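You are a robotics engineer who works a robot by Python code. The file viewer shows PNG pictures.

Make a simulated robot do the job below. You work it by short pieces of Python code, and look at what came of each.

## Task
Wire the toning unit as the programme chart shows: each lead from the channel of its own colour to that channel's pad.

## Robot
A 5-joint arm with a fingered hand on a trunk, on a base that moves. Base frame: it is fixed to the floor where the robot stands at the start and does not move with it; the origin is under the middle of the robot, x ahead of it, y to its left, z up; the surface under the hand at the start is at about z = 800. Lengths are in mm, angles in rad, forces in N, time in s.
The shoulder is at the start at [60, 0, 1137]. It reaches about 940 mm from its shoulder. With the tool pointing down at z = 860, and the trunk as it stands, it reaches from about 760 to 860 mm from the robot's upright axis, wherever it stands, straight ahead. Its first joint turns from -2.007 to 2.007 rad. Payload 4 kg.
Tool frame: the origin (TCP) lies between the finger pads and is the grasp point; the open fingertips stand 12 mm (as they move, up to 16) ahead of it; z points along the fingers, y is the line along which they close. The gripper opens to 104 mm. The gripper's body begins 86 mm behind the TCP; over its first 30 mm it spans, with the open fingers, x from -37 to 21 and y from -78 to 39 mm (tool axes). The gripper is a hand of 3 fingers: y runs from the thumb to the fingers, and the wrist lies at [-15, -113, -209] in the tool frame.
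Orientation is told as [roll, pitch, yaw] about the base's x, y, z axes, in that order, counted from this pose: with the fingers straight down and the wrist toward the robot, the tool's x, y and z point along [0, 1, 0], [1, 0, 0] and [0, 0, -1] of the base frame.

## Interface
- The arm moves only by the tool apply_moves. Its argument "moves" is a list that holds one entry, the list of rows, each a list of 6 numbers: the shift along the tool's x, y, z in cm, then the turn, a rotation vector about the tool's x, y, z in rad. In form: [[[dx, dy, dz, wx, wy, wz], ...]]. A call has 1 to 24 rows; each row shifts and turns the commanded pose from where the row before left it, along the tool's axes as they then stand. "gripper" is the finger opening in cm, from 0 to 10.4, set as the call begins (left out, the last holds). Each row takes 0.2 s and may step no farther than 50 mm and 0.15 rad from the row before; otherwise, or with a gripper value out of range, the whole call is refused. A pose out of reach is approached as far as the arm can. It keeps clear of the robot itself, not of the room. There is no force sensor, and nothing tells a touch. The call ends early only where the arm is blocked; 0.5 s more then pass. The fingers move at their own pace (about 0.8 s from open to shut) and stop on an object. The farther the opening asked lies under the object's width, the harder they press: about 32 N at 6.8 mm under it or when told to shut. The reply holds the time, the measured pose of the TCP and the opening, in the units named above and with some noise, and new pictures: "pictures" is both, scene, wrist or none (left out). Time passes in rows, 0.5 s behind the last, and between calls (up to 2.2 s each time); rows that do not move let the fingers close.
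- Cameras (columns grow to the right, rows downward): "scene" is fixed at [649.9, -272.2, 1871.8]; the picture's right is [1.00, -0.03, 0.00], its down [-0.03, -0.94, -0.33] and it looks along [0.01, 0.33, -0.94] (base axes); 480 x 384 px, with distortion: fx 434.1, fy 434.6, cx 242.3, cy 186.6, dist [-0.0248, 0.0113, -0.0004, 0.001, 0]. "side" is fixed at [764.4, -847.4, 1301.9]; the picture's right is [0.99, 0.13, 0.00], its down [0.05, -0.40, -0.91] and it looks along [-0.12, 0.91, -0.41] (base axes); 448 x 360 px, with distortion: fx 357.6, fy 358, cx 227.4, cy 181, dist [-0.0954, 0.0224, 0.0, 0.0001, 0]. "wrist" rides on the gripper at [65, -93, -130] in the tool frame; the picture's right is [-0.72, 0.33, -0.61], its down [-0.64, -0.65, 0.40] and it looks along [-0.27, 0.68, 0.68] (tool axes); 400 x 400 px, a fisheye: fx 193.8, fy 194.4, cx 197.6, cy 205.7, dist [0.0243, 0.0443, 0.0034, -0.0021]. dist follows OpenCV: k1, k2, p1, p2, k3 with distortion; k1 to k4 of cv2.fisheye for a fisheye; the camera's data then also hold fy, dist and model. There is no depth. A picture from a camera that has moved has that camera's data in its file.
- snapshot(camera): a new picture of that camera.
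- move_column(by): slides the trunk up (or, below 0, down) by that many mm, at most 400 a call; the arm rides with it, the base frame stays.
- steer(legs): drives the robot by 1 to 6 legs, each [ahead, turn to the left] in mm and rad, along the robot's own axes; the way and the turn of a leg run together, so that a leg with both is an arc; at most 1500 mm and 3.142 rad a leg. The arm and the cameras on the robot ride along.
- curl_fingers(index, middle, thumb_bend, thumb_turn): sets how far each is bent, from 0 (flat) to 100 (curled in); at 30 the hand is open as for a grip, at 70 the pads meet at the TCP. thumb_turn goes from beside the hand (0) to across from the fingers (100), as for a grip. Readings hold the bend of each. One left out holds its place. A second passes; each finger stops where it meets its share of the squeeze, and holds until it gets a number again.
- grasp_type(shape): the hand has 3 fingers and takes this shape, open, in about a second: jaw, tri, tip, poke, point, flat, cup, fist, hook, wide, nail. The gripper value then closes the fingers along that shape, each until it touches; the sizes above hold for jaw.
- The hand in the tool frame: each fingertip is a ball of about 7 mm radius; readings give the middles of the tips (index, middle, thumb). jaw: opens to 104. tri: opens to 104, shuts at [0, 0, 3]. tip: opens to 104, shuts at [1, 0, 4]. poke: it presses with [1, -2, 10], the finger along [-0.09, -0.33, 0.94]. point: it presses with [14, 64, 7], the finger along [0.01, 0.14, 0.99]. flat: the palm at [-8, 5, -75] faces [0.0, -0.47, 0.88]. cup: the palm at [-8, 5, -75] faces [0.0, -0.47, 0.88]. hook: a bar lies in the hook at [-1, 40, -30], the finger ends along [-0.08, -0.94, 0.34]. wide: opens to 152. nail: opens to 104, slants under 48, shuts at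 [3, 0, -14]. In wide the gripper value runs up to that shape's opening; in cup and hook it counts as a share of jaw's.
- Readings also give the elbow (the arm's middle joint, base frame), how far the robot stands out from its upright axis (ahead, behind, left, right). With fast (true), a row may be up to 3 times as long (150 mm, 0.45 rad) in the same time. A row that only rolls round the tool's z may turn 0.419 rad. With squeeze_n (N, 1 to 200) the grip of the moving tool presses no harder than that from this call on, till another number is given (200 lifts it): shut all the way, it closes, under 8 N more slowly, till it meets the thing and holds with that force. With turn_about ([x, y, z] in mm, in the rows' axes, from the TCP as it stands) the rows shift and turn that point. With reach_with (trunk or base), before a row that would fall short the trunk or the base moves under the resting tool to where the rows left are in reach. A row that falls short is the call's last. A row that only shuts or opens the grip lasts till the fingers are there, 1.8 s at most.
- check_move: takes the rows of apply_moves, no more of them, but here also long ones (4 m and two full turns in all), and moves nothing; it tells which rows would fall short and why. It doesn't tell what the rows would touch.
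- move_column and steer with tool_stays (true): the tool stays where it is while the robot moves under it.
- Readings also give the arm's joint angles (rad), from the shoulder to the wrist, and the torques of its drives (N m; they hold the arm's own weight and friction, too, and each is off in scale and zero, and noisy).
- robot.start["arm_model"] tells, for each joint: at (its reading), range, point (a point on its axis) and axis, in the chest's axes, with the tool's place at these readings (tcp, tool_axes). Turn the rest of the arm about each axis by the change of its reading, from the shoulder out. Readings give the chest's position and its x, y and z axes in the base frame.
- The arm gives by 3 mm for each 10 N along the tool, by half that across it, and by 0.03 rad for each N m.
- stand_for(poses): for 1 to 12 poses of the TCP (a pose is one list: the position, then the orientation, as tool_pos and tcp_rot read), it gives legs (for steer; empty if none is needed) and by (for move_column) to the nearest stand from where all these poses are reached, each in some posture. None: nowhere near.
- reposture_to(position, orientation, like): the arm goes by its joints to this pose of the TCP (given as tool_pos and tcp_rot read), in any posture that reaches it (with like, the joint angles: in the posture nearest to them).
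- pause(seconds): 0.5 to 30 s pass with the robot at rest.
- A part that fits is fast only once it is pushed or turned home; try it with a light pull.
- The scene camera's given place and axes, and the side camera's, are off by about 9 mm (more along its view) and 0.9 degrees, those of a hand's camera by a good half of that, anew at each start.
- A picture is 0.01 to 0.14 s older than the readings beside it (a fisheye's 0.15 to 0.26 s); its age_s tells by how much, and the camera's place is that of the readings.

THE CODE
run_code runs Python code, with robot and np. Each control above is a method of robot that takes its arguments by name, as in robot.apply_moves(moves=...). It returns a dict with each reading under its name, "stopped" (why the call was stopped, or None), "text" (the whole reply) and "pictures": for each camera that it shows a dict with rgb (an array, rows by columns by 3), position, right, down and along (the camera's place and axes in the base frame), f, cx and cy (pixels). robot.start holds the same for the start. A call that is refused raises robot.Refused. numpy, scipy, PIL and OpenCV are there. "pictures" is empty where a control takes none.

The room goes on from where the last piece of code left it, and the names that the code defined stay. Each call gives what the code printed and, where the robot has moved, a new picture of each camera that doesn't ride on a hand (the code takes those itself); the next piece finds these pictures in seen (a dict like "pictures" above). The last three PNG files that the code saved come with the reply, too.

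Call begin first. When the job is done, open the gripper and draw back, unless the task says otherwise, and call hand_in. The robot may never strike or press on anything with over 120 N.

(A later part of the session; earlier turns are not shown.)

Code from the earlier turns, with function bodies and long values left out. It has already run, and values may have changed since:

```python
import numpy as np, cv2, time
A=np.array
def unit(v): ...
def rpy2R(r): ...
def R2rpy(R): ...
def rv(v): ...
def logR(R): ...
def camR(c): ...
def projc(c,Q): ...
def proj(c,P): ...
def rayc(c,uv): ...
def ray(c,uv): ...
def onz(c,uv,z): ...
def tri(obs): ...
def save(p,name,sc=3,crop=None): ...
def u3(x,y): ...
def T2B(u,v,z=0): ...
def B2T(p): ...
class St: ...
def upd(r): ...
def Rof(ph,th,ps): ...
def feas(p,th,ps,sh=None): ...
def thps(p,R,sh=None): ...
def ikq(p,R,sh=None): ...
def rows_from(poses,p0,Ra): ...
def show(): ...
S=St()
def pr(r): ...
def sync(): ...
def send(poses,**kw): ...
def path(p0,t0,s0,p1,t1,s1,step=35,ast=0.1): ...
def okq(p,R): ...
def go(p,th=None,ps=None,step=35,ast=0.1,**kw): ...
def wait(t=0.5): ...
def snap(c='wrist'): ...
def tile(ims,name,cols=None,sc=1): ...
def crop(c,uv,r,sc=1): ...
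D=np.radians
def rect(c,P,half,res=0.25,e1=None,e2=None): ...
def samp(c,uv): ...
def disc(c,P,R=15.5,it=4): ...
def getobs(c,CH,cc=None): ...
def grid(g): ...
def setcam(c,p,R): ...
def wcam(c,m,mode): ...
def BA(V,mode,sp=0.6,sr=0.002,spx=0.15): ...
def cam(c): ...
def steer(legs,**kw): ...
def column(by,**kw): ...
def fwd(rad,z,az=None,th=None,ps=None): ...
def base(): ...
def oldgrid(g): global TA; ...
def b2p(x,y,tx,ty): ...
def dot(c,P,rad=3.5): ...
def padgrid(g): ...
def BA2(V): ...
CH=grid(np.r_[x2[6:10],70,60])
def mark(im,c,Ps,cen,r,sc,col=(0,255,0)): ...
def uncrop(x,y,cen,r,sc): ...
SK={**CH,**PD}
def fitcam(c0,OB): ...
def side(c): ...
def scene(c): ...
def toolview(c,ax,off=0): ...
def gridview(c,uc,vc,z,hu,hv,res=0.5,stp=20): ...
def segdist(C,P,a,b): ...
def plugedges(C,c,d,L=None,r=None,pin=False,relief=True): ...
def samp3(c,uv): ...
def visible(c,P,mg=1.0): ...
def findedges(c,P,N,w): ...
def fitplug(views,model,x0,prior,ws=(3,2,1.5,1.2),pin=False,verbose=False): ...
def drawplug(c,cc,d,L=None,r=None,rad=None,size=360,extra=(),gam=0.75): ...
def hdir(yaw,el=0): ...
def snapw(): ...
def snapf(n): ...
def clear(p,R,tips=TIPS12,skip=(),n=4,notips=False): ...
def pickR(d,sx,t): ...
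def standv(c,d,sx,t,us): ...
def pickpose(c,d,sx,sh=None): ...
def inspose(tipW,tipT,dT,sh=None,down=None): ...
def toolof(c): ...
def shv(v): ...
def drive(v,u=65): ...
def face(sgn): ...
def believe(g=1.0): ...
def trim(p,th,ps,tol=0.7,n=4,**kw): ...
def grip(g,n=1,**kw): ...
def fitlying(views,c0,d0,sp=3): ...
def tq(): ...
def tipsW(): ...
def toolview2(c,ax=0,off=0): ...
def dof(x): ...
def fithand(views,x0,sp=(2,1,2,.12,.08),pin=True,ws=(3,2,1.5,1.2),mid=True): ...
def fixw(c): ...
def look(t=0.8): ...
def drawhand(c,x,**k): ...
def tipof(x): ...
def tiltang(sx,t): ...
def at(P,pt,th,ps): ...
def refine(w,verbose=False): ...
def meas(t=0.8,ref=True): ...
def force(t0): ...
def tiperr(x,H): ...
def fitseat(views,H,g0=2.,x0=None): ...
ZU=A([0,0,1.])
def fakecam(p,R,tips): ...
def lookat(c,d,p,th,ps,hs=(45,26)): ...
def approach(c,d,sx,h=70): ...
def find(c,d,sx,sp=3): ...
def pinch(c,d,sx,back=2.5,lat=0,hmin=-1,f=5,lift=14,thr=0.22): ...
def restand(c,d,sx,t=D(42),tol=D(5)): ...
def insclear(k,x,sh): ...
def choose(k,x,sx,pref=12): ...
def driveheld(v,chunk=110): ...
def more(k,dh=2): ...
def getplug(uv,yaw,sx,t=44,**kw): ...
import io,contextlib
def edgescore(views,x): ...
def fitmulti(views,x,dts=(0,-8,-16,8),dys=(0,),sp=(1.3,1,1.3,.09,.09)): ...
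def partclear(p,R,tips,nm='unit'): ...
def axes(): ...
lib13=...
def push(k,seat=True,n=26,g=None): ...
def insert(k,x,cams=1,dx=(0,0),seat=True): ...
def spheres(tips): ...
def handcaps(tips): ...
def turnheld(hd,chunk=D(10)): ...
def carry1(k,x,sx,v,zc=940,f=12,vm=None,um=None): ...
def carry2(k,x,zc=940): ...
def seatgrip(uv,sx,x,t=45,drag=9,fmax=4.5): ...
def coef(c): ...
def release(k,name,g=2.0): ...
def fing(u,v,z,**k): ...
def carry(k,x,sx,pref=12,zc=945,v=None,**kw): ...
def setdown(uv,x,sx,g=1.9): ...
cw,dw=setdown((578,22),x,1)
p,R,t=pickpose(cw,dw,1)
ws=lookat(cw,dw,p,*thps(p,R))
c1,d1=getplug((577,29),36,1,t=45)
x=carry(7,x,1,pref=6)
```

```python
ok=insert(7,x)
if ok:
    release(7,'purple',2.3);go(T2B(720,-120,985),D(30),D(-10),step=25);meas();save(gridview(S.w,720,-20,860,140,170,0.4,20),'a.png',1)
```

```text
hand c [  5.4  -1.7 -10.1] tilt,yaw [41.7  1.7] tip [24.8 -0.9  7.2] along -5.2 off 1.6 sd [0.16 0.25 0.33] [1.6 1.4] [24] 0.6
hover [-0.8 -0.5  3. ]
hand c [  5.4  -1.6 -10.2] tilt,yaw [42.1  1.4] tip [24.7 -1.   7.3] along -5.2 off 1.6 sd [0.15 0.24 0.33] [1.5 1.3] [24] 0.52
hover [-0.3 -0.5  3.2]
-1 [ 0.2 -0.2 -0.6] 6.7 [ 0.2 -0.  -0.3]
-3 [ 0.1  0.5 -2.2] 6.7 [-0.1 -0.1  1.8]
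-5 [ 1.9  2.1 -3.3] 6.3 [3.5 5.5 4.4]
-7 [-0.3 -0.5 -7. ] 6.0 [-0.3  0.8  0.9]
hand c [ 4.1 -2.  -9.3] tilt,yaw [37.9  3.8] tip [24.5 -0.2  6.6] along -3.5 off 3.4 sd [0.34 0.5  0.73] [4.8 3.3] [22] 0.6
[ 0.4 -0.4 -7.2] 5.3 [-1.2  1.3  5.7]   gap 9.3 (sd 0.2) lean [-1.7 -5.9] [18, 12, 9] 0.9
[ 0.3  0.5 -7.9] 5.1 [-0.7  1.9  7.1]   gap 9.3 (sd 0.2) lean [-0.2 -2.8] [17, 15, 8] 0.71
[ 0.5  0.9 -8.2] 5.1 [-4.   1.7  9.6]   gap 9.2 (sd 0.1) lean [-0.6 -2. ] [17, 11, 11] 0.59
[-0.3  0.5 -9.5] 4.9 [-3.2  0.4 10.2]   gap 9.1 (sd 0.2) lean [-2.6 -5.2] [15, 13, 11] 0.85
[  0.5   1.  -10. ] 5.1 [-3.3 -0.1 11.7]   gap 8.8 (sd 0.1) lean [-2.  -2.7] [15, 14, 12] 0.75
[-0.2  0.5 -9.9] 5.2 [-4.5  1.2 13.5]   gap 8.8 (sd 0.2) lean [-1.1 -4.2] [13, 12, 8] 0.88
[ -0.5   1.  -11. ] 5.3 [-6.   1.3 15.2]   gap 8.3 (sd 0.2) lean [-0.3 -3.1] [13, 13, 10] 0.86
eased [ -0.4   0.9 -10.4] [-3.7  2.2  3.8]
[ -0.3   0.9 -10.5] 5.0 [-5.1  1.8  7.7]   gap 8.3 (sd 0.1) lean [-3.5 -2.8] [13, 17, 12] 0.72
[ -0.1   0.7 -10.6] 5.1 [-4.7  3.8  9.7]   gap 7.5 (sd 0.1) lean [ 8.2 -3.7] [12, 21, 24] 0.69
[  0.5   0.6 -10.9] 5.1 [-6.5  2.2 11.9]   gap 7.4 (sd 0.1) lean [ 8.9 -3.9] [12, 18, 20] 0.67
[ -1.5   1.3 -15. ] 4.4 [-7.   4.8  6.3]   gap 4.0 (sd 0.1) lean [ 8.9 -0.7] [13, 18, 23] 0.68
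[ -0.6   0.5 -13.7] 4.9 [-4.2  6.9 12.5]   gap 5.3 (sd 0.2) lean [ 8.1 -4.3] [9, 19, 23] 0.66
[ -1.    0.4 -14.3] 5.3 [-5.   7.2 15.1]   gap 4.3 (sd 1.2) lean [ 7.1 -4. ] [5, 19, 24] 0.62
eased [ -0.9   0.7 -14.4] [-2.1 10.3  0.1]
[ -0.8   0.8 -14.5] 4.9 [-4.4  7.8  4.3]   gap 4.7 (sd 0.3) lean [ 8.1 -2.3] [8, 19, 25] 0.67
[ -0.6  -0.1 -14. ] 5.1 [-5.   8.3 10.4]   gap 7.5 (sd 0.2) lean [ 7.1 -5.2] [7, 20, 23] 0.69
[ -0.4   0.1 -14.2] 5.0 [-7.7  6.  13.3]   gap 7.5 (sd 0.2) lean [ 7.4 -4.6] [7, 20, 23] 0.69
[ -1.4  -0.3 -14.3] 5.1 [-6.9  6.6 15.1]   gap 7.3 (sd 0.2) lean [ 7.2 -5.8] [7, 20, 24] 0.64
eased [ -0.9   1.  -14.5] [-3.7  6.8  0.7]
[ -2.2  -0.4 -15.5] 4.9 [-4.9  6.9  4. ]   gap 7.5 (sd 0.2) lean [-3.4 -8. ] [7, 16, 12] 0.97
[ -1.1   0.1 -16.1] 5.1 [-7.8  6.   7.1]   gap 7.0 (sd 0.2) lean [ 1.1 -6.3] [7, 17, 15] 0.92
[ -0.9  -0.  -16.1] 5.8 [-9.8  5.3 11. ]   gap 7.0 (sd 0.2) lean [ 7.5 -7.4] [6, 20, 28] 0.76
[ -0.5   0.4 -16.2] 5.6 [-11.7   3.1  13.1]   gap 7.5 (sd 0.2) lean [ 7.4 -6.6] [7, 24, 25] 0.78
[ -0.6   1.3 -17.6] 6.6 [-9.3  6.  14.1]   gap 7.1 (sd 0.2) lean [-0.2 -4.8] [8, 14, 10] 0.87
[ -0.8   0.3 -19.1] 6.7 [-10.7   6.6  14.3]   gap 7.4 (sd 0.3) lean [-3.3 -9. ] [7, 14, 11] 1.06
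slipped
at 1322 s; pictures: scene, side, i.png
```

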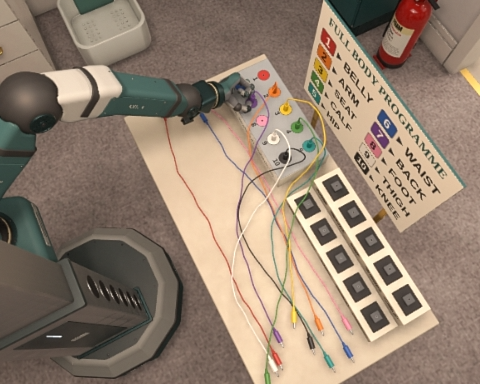

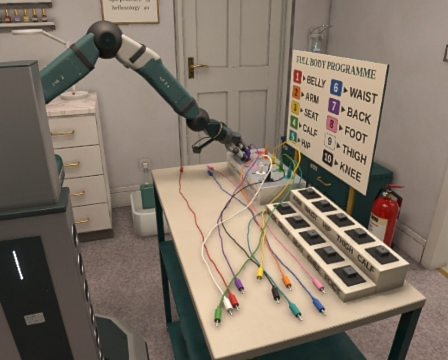

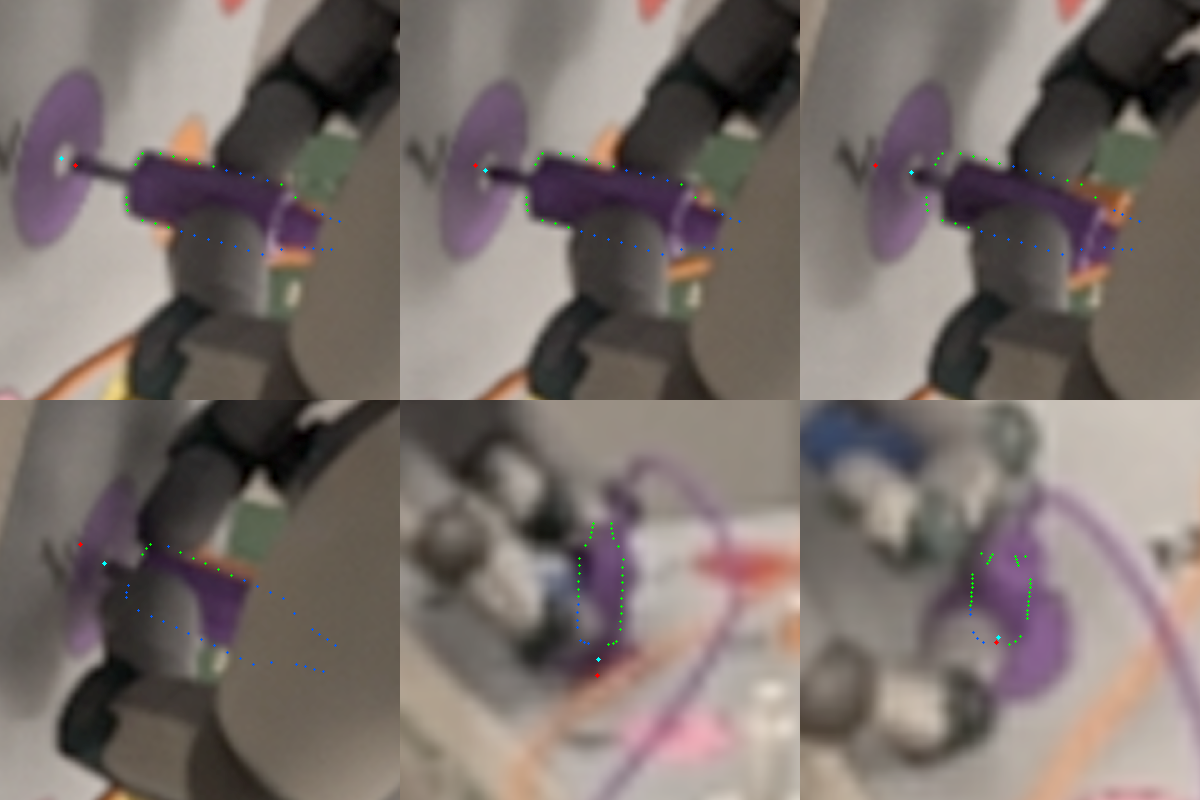

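```python
H=CH[7];p,th,ps=S.ins
go(S.cp+7*ZU+T2B(-1.2,0.8),th,ps,step=2);meas(.5);print(tiperr(S.x,H),force(S.t0))
grip(2.0,4,squeeze_n=5);meas(.5);believe(.8);go(S.cp+9*ZU,th,ps,step=3)
La=look();xs,pl=fitseat(La,H,7.5);print(S.r['width'],force(S.t0))
tile([drawplug(c,*pl,extra=[H],size=450,rad=None if i==0 else 16) for i,c in enumerate(La)],'a.png')
```

```text
[ -1.2   1.4 -18.6] [-5.3  6.8  1.1]
  gap 8.1 (sd 0.3) lean [1.4 0.1] [10, 4, 11] 0.77
20.1 [ 0.8  2.9 -0.1]
at 1328 s; pictures: scene, side, a.png
```

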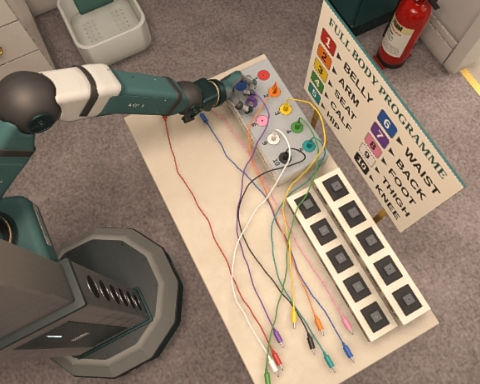

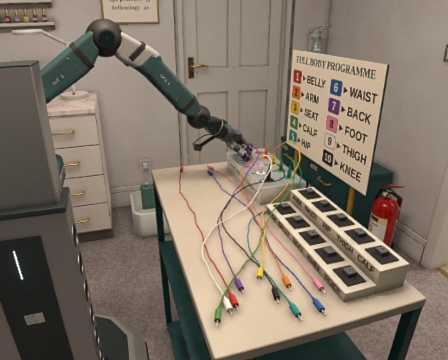

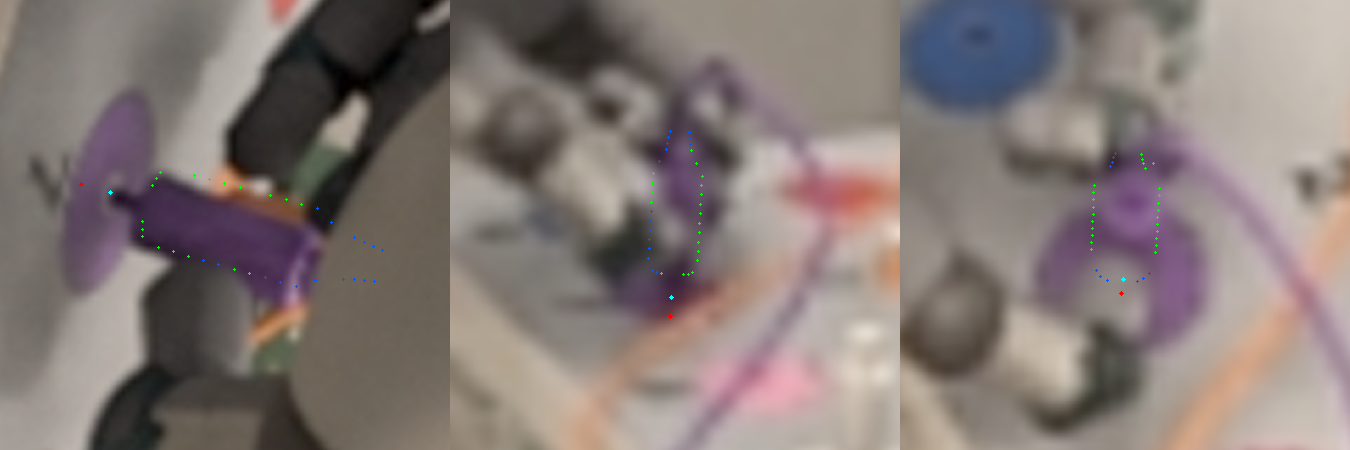

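```python
def fitseat(views,H,g0=2.,l0=(0,0),sl=.06):
    mod=lambda x,c:(H+A([0,0,x[0]])+13*unit([x[1],x[2],1])+(x[0]+0)*A([x[1],x[2],0]),-unit([x[1],x[2],1]))
    x0=A([g0,*l0]);x,sd,n,e=fitplug(views,mod,x0,lambda x:(x-x0)/A([4,sl,sl]))
    print('  gap %.1f (sd %.1f) lean'%(x[0],sd[0]),np.degrees(B2T(A([x[1],x[2],0]))[:2]).round(1),n,round(e,2)); return x,mod(x,None)
xs,pl=fitseat(La,H,6.5,T2B(0.03,-0.14)[:2],.1)
def regrip(k,gap,t=38,back=3,sx=1,lean=(0,0)):
    tt=D(t) if sx>0 else np.pi-D(t);xx=A([0,0,0,tt,0]);xx[:3]=A([3,-1.3,-14.6])+back*dof(xx)
    p,R,th,ps=inspose(SK[k]+(gap-13)*ZU+(gap+13+back)*A([*lean,0]),tipof(xx),dof(xx));print(trim(p,th,ps,step=2,n=4,tol=.6));t0=tq()
    grip(0,1,squeeze_n=5);meas(.5);grip(0,1,squeeze_n=14);La=look(.6);print(S.r['width'],S.r['fingertips'],force(t0))
    xx=fitmulti(La,xx,dts=(0,-6,6),dys=(0,-6,6));xs,pl=fitseat(La,SK[k],gap)
    S.x=xx;S.t0=t0;S.ins=(p,th,ps);tile([drawhand(c,xx,extra=[SK[k]],size=450,rad=None if i==0 else 16) for i,c in enumerate(La)],'g.png');print(tiperr(xx,SK[k]));return xx
x=regrip(7,xs[0],lean=xs[1:]*0.3)
```

```text
gap 6.8 (sd 0.2) lean [ 0.6 -6.7] [17, 13, 19] 0.56
[ 0.473 -0.201 -0.262]
5.7 [[2.9, 7.1, -13.1], [-9.1, -1.8, -57.4], [3.1, -14.0, -14.4]] [-0.8 -2.8  0.7]
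hand c [  4.4  -2.1 -13. ] tilt,yaw [31.2 -3.8] tip [26.6 -3.8  0.4] along -1.5 off 1.4 sd [0.2  0.28 0.33] [1.7 1.4] [19, 12, 18] 0.76 score 2541
  gap 6.9 (sd 0.2) lean [ 2.9 -2.4] [14, 11, 19] 0.79
[-3.5 -0.2 -5.8]
at 1335 s; pictures: scene, side, g.png
```

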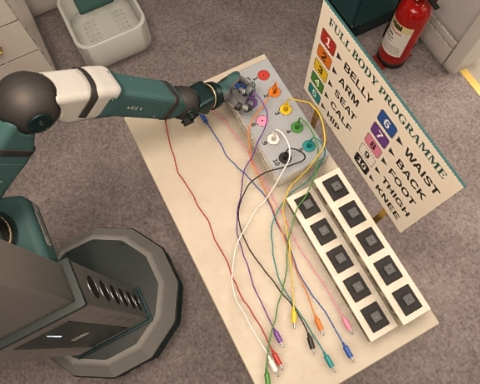

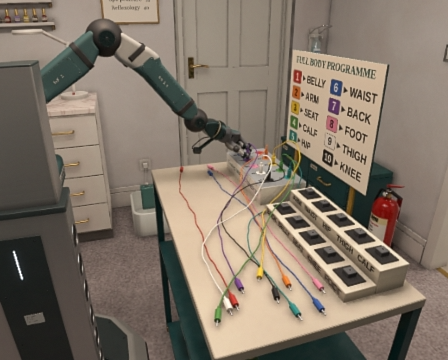

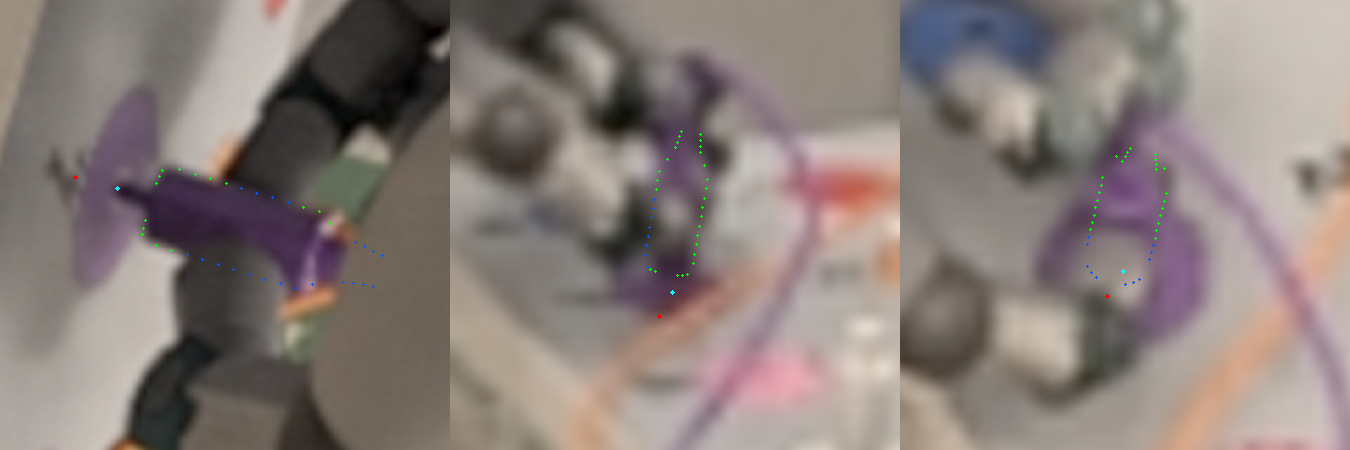

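```python
def score_pl(views,c0,d0):
    s_=0
    for c in views:
        P,N,K=plugedges(c['position'],c0,d0); v=visible(c,P,0.); uv=proj(c,P); n=proj(c,P+0.3*N)-uv; n/=np.linalg.norm(n,axis=1)[:,None]
        s_+=(np.minimum(np.linalg.norm(samp3(c,uv+0.5*n)-samp3(c,uv-0.5*n),axis=1),45)*v).sum()
    return s_
def fitseat3(views,H,g0):
    best=None;e=unit([*(H-views[0]['position'])[:2],0])
    for a in (0,-.09,.09):
        o=io.StringIO()
        with contextlib.redirect_stdout(o): xs,pl=fitseat(views,H,g0,e[:2]*a)
        sc=score_pl(views,*pl)*(1.03 if a==0 else 1)
        if best is None or sc>best[0]: best=(sc,xs,pl,o.getvalue())
    print(best[3].rstrip());return best[1],best[2]
def xfromseat(pl):
    d=S.mR.T@(-ZU);return A([*(S.mR.T@(pl[0]-S.mp)),np.arctan2(d[2],d[0]),np.arcsin(d[1])])
lib13=lib13.replace("xs,S.pl=fitseat(La,H,g); S.La=La","xs,S.pl=fitseat3(La,H,g); S.La=La").replace("if er[2]<-19: print('slipped'); return False","if er[2]<-19 or (seat and g-(13.5+er[2])>4.5): print('slipped'); return False");exec(lib13)
La=look(.5);xs,pl=fitseat3(La,H,6.9);S.x=xfromseat(pl);print(tiperr(S.x,H))
er=tiperr(S.x,H);go(S.cp-0.8*T2B(*er[:2]),*S.ins[1:]);meas(.5);S.t0=tq();grip(0,1,squeeze_n=20)
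ok=push(7,g=xs[0])
tile([drawplug(c,*S.pl,extra=[H],size=450,rad=None if i==0 else 16) for i,c in enumerate(S.La)],'a.png')
```

```text
gap 6.4 (sd 0.1) lean [ 6.4 -2.4] [14, 14, 19] 0.78
[ 2.2 -0.8 -6.7]
[ 0.8 -0.1 -7.1] 4.5 [2.7 1.2 2.2]   gap 6.6 (sd 0.2) lean [-0.3  1.6] [14, 16, 15] 0.65
[ 1.5 -0.4 -8.4] 4.7 [1.1 1.1 6.1]   gap 6.2 (sd 0.2) lean [-1.2  0.8] [14, 12, 14] 0.64
[ 0.8 -0.2 -9.4] 4.6 [ 0.1  0.2 10.3]   gap 5.2 (sd 0.2) lean [0.1 1.4] [13, 13, 15] 0.62
[ 0.6  0.1 -9.7] 4.6 [ 1.6  0.9 12. ]   gap 4.8 (sd 0.2) lean [-0.2  1.7] [13, 12, 16] 0.59
[  1.6  -0.2 -10.8] 4.6 [ 1.5  1.4 13.3]   gap 4.4 (sd 0.2) lean [0.3 1. ] [14, 16, 14] 0.73
[  1.6  -0.4 -10.4] 4.6 [ 1.   0.6 14.7]   gap 5.0 (sd 0.2) lean [0.4 0.5] [13, 12, 14] 0.69
eased [  1.3  -0.5 -10.3] [5.6 2.  2.2]
[  0.1  -0.1 -10.6] 4.5 [ 5.3 -0.7  7.1]   gap 3.5 (sd 0.2) lean [-1.5  0.4] [13, 13, 17] 0.67
[ 0.4 -0.4 -9.8] 4.4 [ 5.4 -0.7 11. ]   gap 4.7 (sd 0.2) lean [-1.8  0.1] [15, 13, 18] 0.66
[  0.6  -0.4 -10.2] 4.4 [ 3.9  0.7 11.9]   gap 4.5 (sd 0.2) lean [-1.3 -0.2] [14, 13, 16] 0.68
[  1.3   0.4 -11.2] 4.4 [ 3.2 -1.1 15.2]   gap 3.7 (sd 0.2) lean [-0.8  1.5] [14, 13, 13] 0.61
eased [  0.5  -0.5 -10.6] [9.  1.7 1. ]
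[  0.2  -0.2 -11. ] 4.0 [6.9 1.  7.1]   gap 3.4 (sd 0.2) lean [-1.7 -0.1] [16, 17, 14] 0.75
[  0.6  -0.1 -10.2] 4.4 [ 5.5  0.1 10.5]   gap 4.1 (sd 0.2) lean [ 2.1 -0. ] [12, 10, 17] 0.83
[  0.6   0.  -10.3] 4.4 [ 5.  -0.1 11.4]   gap 4.3 (sd 0.2) lean [-0.7 -0.1] [13, 12, 17] 0.8
[  0.6  -0.2 -11.9] 4.5 [ 4.1 -2.3 15.5]   gap 2.8 (sd 0.2) lean [-0.8 -0.4] [12, 11, 20] 0.87
eased [ 0.5 -0.1 -9.8] [ 9.9  0.7 -0.3]
[ 0.7 -0.9 -9.7] 4.5 [7.9 0.4 5. ]   gap 4.6 (sd 0.2) lean [-2.2 -1.7] [10, 13, 19] 0.83
[  0.1   0.4 -10.4] 4.5 [ 7.1 -1.7 11.6]   gap 3.5 (sd 0.2) lean [3.3 0.9] [14, 14, 22] 0.77
[ -1.3   0.6 -11.8] 3.5 [ 3.3 -4.8 11.7]   gap 3.7 (sd 0.2) lean [-1.8  0.6] [13, 18, 21] 0.88
[ -0.2   1.7 -13.6] 3.5 [ 2.3 -5.1 13.4]   gap 3.1 (sd 0.2) lean [-1.4  2.7] [14, 13, 22] 0.78
[ -1.    1.4 -13.8] 4.4 [ 2.3 -0.7 14.2]   gap 2.8 (sd 0.2) lean [-0.3  2.1] [14, 17, 22] 0.76
[ -0.3  -0.4 -14.9] 4.6 [ 1.2  2.5 17. ]   gap 2.1 (sd 0.2) lean [-1.  -1.9] [13, 20, 21] 0.88
STUCK
at 1366 s; pictures: scene, side, a.png
```

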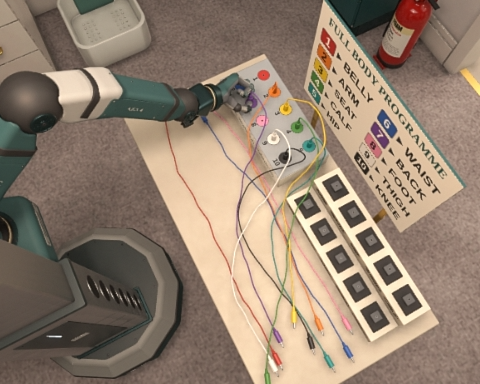

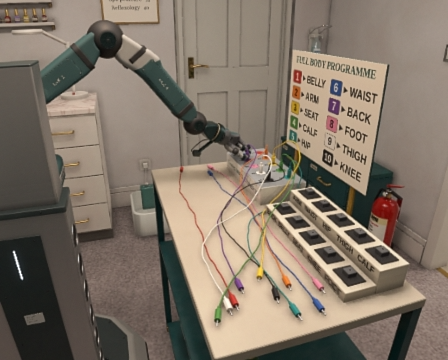

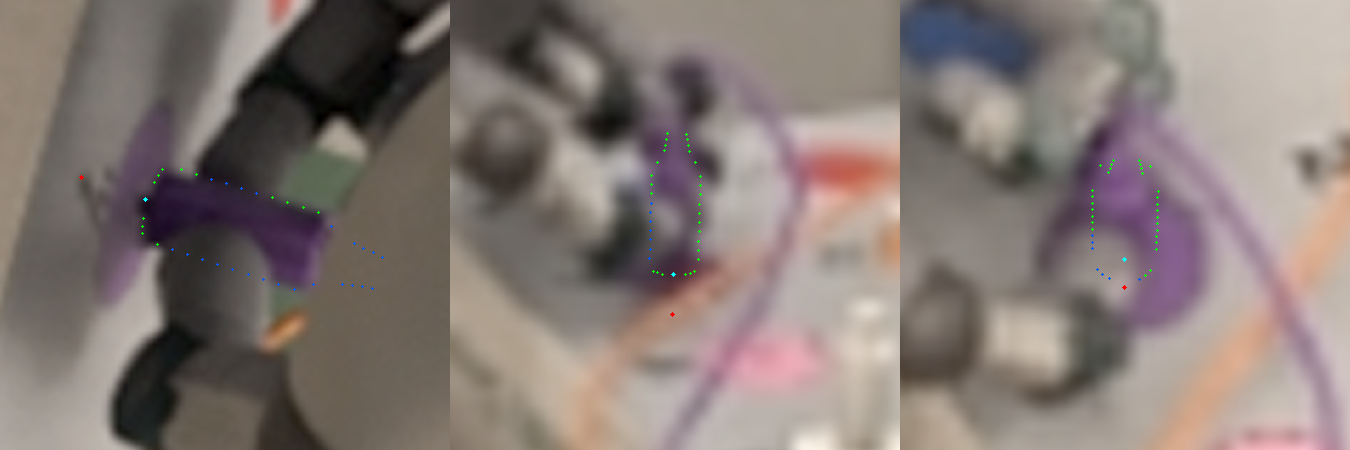

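```python
p,th,ps=S.ins
go(S.cp+8*ZU,th,ps,step=2);meas(.5);print(force(S.t0))
grip(2.0,4,squeeze_n=5);meas(.5);believe(.8);go(S.cp+4*ZU,th,ps,step=3)
La=look();xs,pl=fitseat3(La,H,2.1)
x=regrip(7,xs[0],lean=xs[1:]*0.5,back=3)
La=look(.5);xs,pl=fitseat3(La,H,xs[0]);S.x=xfromseat(pl);print(tiperr(S.x,H));grip(0,1,squeeze_n=20)
ok=push(7,g=xs[0],n=12)
tile([drawplug(c,*S.pl,extra=[H],size=450,rad=None if i==0 else 16) for i,c in enumerate(S.La)],'a.png')
```

```text
[6.3 3.3 2.8]
  gap 3.0 (sd 0.1) lean [ 2.3 -2.8] [21, 17, 26] 0.69
[0.165 0.102 0.463]
6.4 [[3.5, 9.5, -13.0], [-9.0, -3.9, -57.9], [2.5, -13.1, -16.3]] [ 2.7 -6.9  0.9]
hand c [  5.2  -0.7 -12. ] tilt,yaw [38.8  0.5] tip [25.5 -0.5  4.3] along -3.4 off 1.2 sd [0.18 0.23 0.29] [1.4 1.3] [19, 23, 16] 0.74 score 2615
  gap 2.9 (sd 0.2) lean [-0.1 -2.4] [20, 16, 11] 0.81
[  3.8  -0.6 -11. ]
  gap 2.6 (sd 0.2) lean [ 4.3 -2.7] [19, 13, 16] 0.81
[  1.2  -0.7 -10.5]
[  0.3  -0.1 -11. ] 5.9 [ 1.7 -7.4  5.4]   gap 2.4 (sd 0.2) lean [ 8.3 -1.3] [15, 15, 17] 0.84
[ -0.6  -0.4 -12.3] 6.0 [ 3.2 -6.5  7.6]   gap 1.8 (sd 0.2) lean [ 3.3 -1.6] [15, 14, 19] 0.81
[ -0.1  -0.4 -13.5] 6.0 [ 2.7 -5.8  7.8]   gap 0.8 (sd 0.2) lean [ 4.1 -1.6] [17, 12, 18] 0.76
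[  0.1   0.4 -14.6] 6.0 [ 2.4 -6.6 10. ]   gap 0.2 (sd 0.2) lean [1.3 0.8] [17, 16, 12] 0.77
[  0.2   0.3 -14.7] 6.0 [ 1.5 -7.3 12. ]   gap 0.5 (sd 0.1) lean [-0.5  0.6] [16, 17, 11] 0.65
[  0.5  -0.2 -15. ] 6.6 [-1.  -8.1 16.7]   gap 0.4 (sd 0.1) lean [ 0.2 -0.8] [17, 16, 13] 0.66
HOME
at 1387 s; pictures: scene, side, g.png, a.png
```

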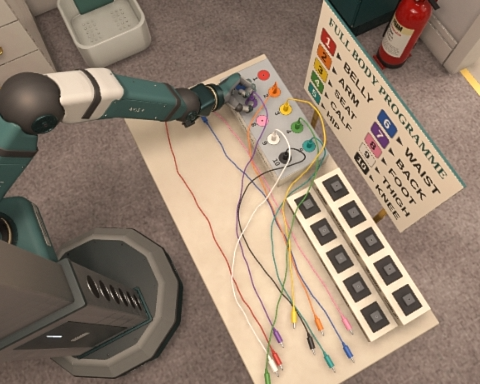

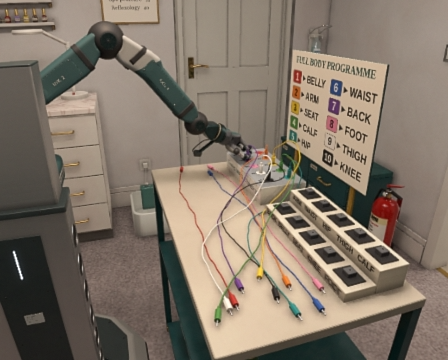

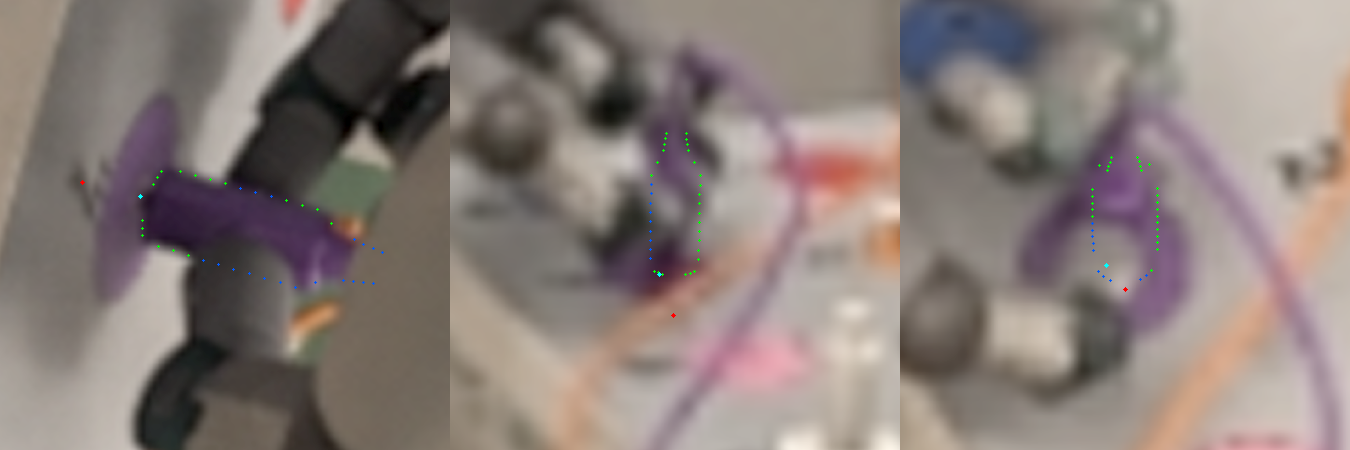

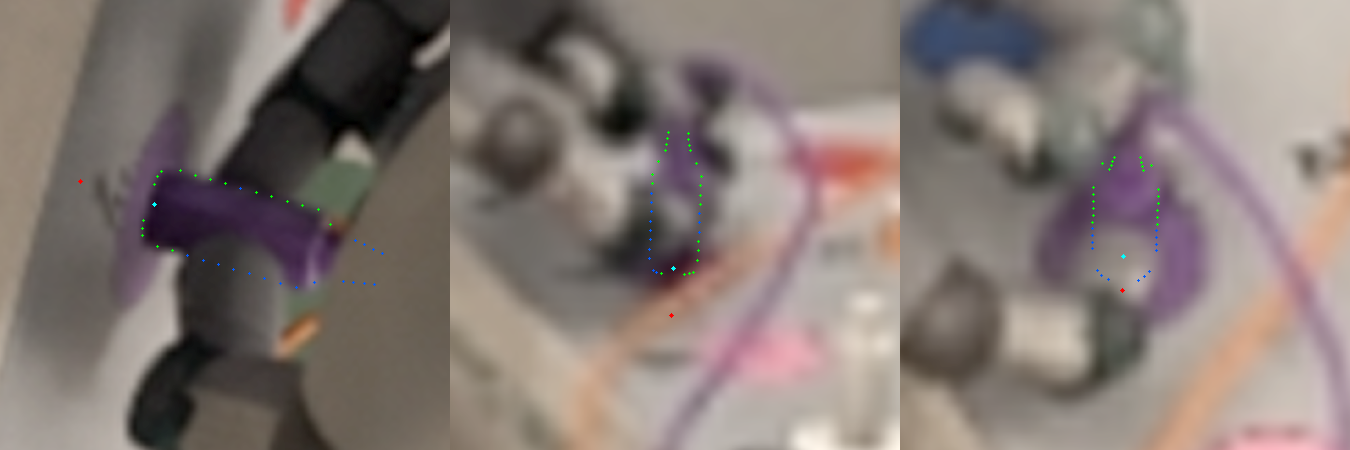

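```python
release(7,'purple',2.3);go(T2B(700,-110,985),D(30),D(-10),step=25);meas();save(gridview(S.w,720,-20,860,140,170,0.4,20),'a.png',1)
go(T2B(600,-30,920),D(30),D(0),step=25);meas();save(gridview(S.w,610,70,806,110,80,0.3,10),'b.png',1)
```

```text
eased [ 4.5 -5.3  1.4]
open 22.7 [ 0.3 -1.9  1.2]
way out (8, 3)
  gap 0.9 (sd 0.3) lean [-2.  -2.6] [23, 36] 0.66
at 1402 s; pictures: scene, side, r.png, a.png, b.png
```

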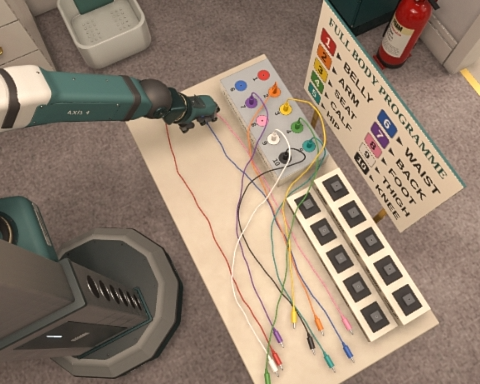

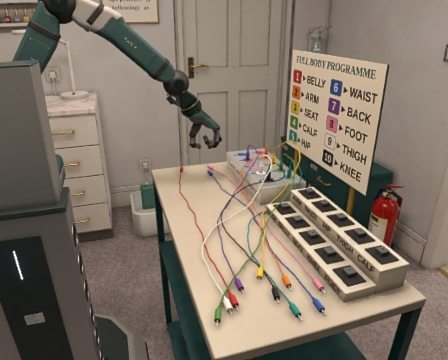

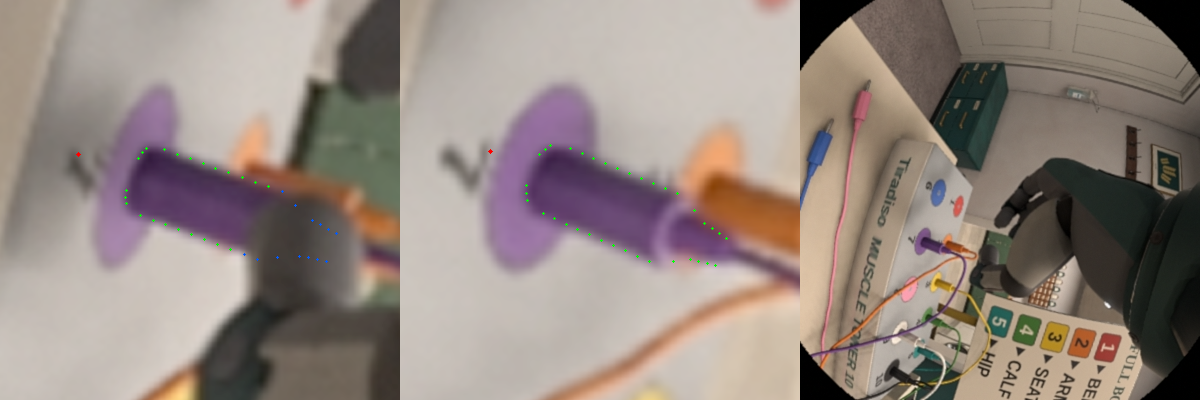

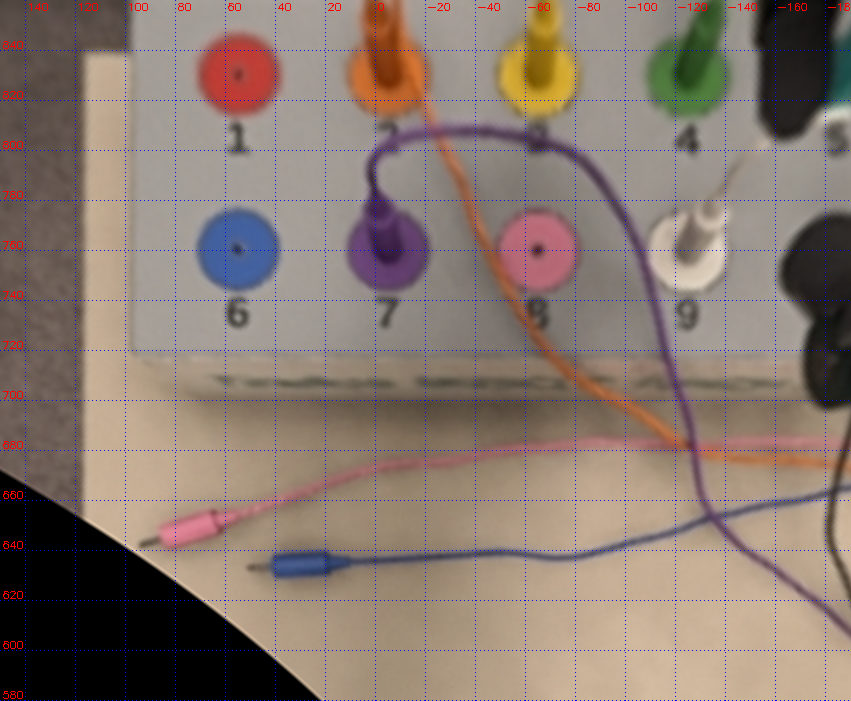

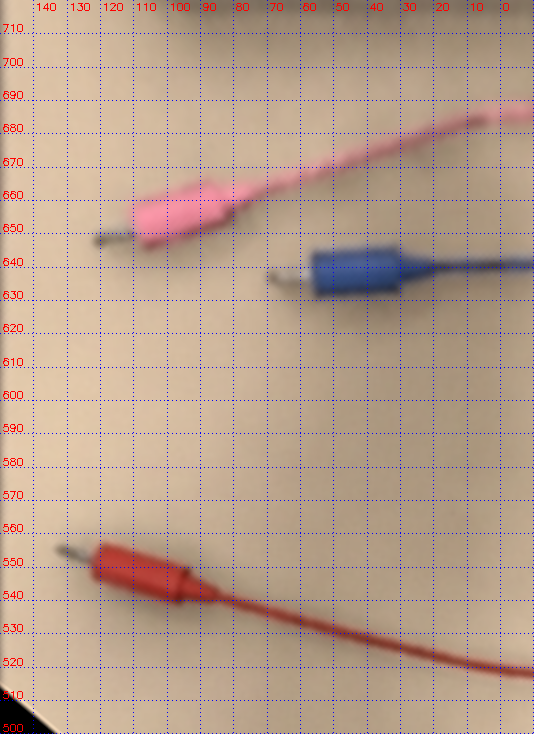

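```python
import inspect
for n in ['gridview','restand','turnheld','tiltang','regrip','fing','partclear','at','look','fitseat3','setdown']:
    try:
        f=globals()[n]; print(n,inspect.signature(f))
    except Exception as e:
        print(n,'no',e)
show(); print(base())
sc=snapf('scene'); sd=snapf('side')
save(sc,'a.png',2.5); save(sd,'b.png',2.5)
g=gridview(sc,660,-270,806,240,440,0.8,50); print(type(g))
save(g,'c.png',1)
```

```text
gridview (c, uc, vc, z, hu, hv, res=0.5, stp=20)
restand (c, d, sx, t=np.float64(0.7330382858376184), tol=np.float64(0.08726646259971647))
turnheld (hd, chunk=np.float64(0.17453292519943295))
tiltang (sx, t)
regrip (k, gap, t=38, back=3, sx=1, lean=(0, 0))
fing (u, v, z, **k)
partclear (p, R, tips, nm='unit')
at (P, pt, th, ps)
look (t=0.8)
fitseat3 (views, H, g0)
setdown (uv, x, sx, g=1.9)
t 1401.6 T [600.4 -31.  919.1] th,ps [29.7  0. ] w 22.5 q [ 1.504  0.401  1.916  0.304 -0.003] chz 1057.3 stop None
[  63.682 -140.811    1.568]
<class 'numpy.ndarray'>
at 1402 s; pictures: a.png, b.png, c.png
```

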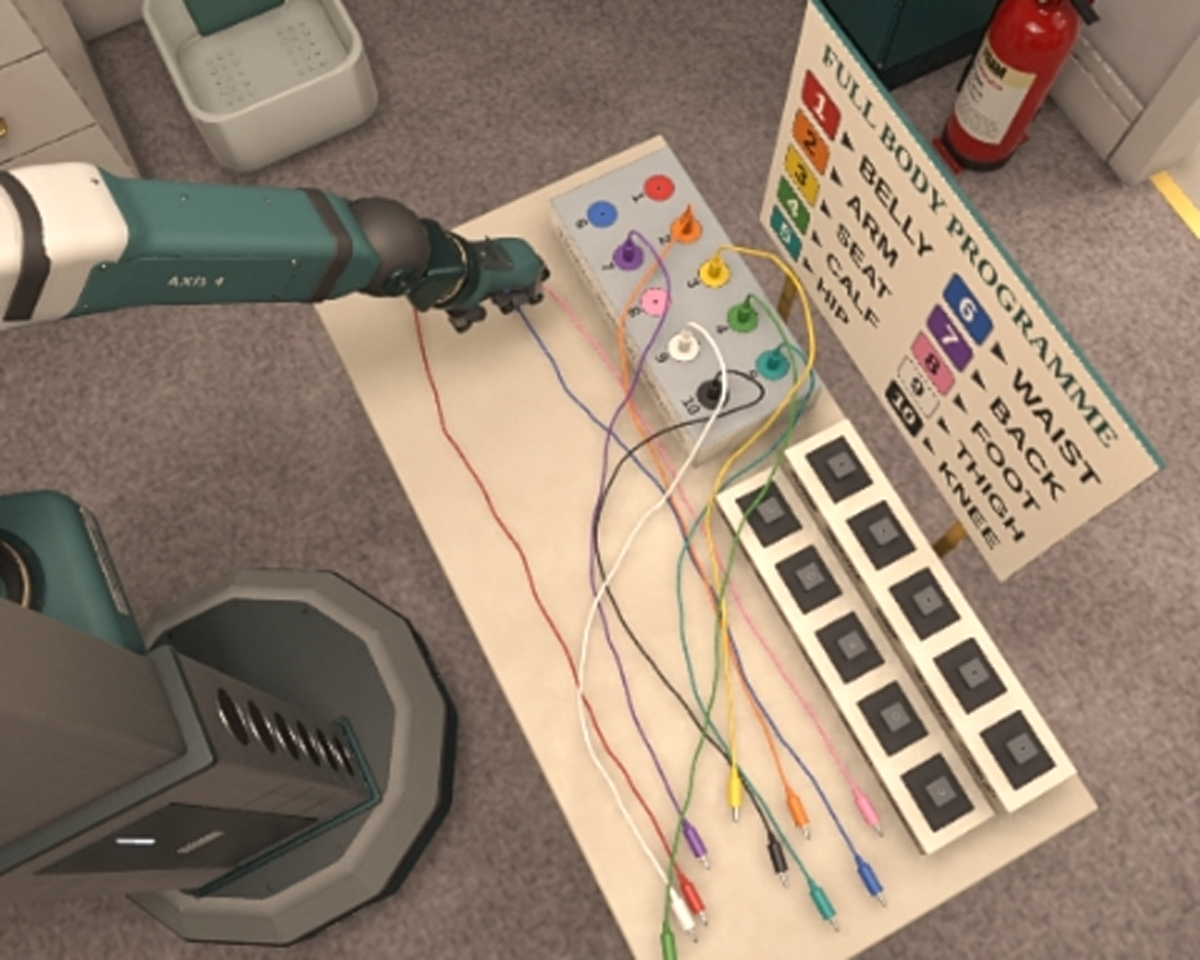

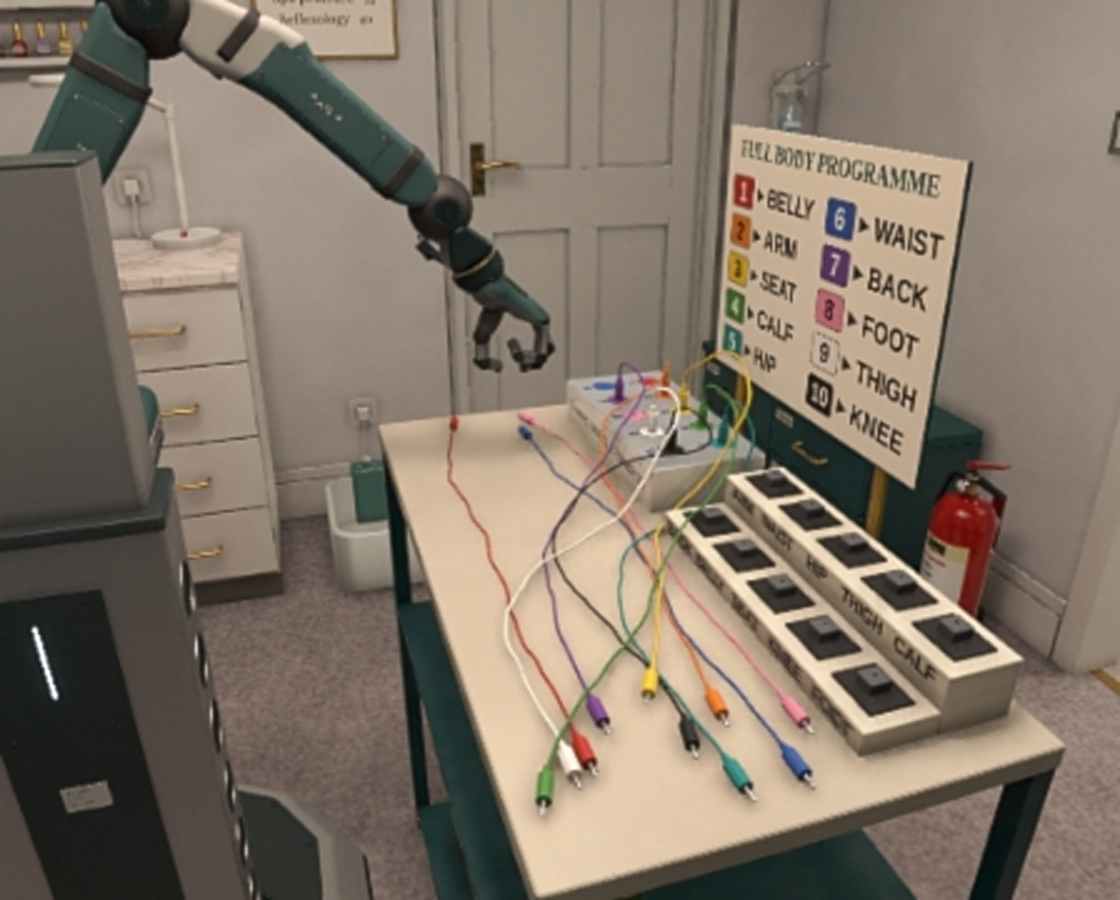

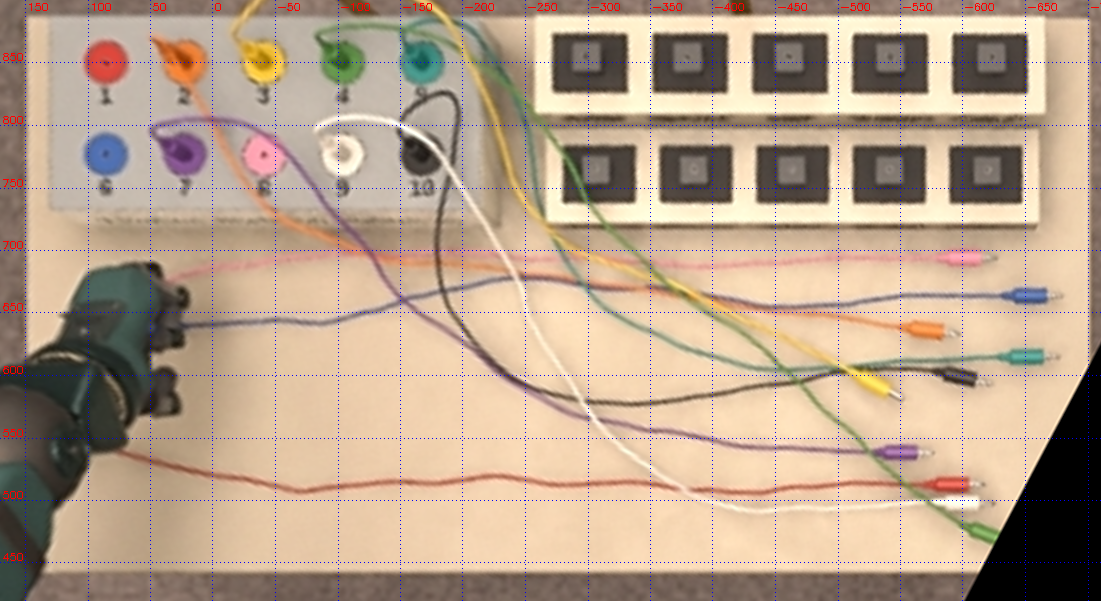

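```python
c1,d1=getplug((655,97),106,1,t=12)
show(); print(base())
p,R,t=pickpose(c1,d1,1); print(np.degrees(t), clear(p,R,A(S.r['fingertips']),skip=('table',)))
save(S.w,'w.png',2)
```

```text
lying [655.7  96.4 805.8] 106.7 [0.25 0.17 0.3  0.01] [26, 26] 0.81
lying [656.6  96.6 805.7] 104.5 [0.25 0.18 0.3  0.01] [21, 28] 0.88
t 1413.9 T [650.3  63.6 816.9] th,ps [38.5 19.3] w 18.7 q [1.056 0.88  1.478 0.11  0.339] chz 1057.1 stop None
[  62.786 -354.179    1.567]
13.057343020022687 [(8.8, 'unit', 2), (83.2, 'plug7', 10), (142.6, 'plug2', 8), (175.4, 'plug3', 10)]
at 1414 s; pictures: scene, side, f.png, w.png
```

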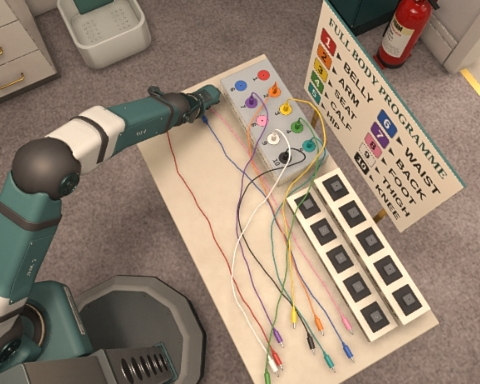

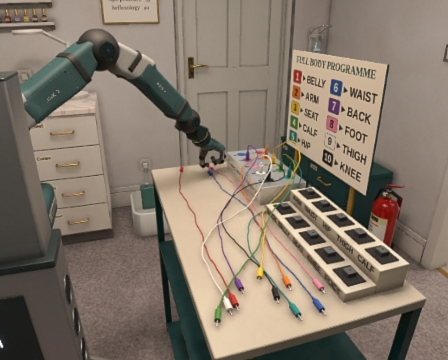

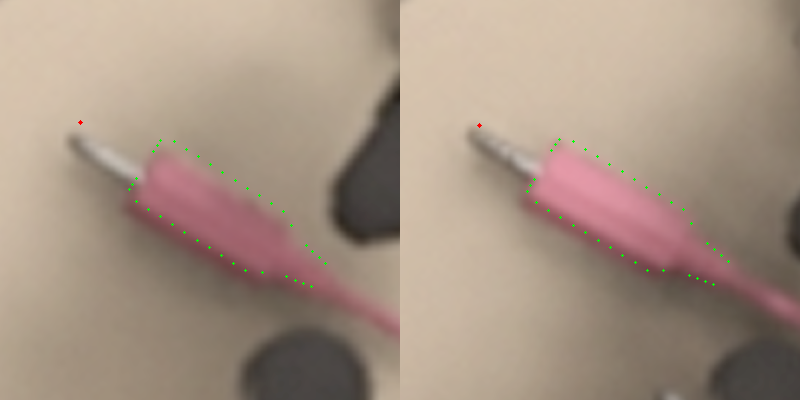

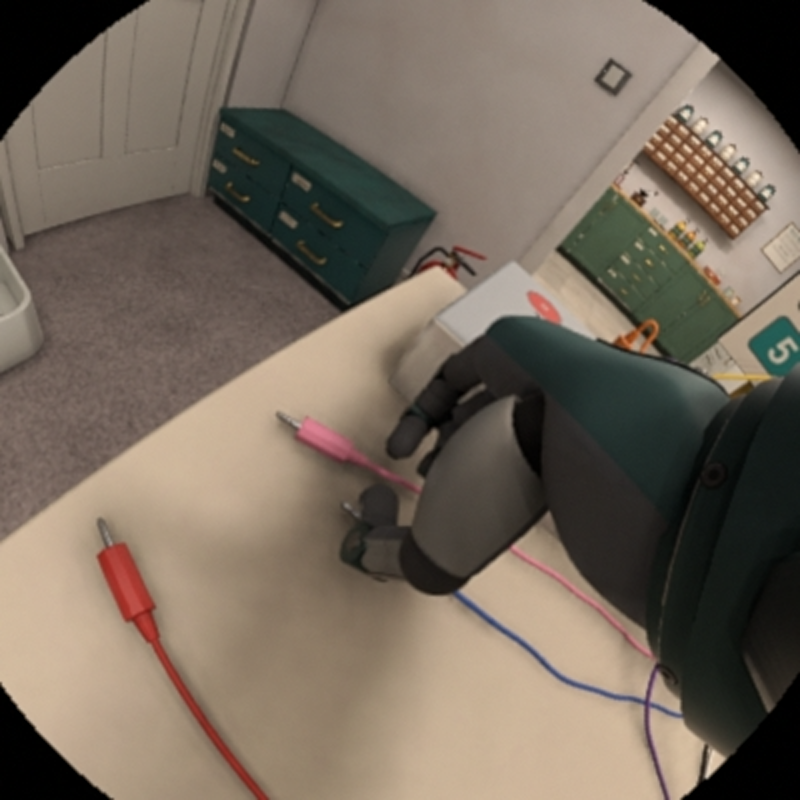

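```python
def lyscore(views,c,d):
    s_=0
    for w in views:
        P,N,K=plugedges(w['position'],c,d,pin=True); v=visible(w,P,0.)
        uv=proj(w,P); n=proj(w,P+0.3*N)-uv; n/=np.linalg.norm(n,axis=1)[:,None]
        g=np.linalg.norm(samp3(w,uv+0.5*n)-samp3(w,uv-0.5*n),axis=1); s_+=(np.minimum(g,45)*v).sum()
    return s_
def fitly(views,c,d,rng=2.0,sp=3):
    best=None; n=np.cross(ZU,d)
    for l in (0,-rng,rng):
        for a in (0,-rng,rng):
            o=io.StringIO()
            with contextlib.redirect_stdout(o):
                c2,d2=fitlying(views,c+l*n+a*d,d,sp); o.seek(0); o.truncate(); c2,d2=fitlying(views,c2,d2,sp)
            s_=lyscore(views,c2,d2)
            if best is None or s_>best[0]: best=(s_,c2,d2,o.getvalue())
    print(best[3].strip(),'score %.0f'%best[0]); return best[1],best[2]
def find(c,d,sx,sp=3):
    p,R,t,th,ps=approach(c,d,sx); ws=lookat(c,d,p,th,ps); S.ws=ws; c1,d1=fitly(ws,c,d,sp=sp)
    tile([drawplug(w,c1,d1,size=400) for w in ws],'f.png'); return c1,d1
c1,d1=find(c1,d1,1)
```

```text
lying [655.5  96.9 805.9] 108.8 [0.23 0.15 0.3  0.01] [33, 31] 0.53 score 2085
at 1418 s; pictures: scene, side, f.png
```

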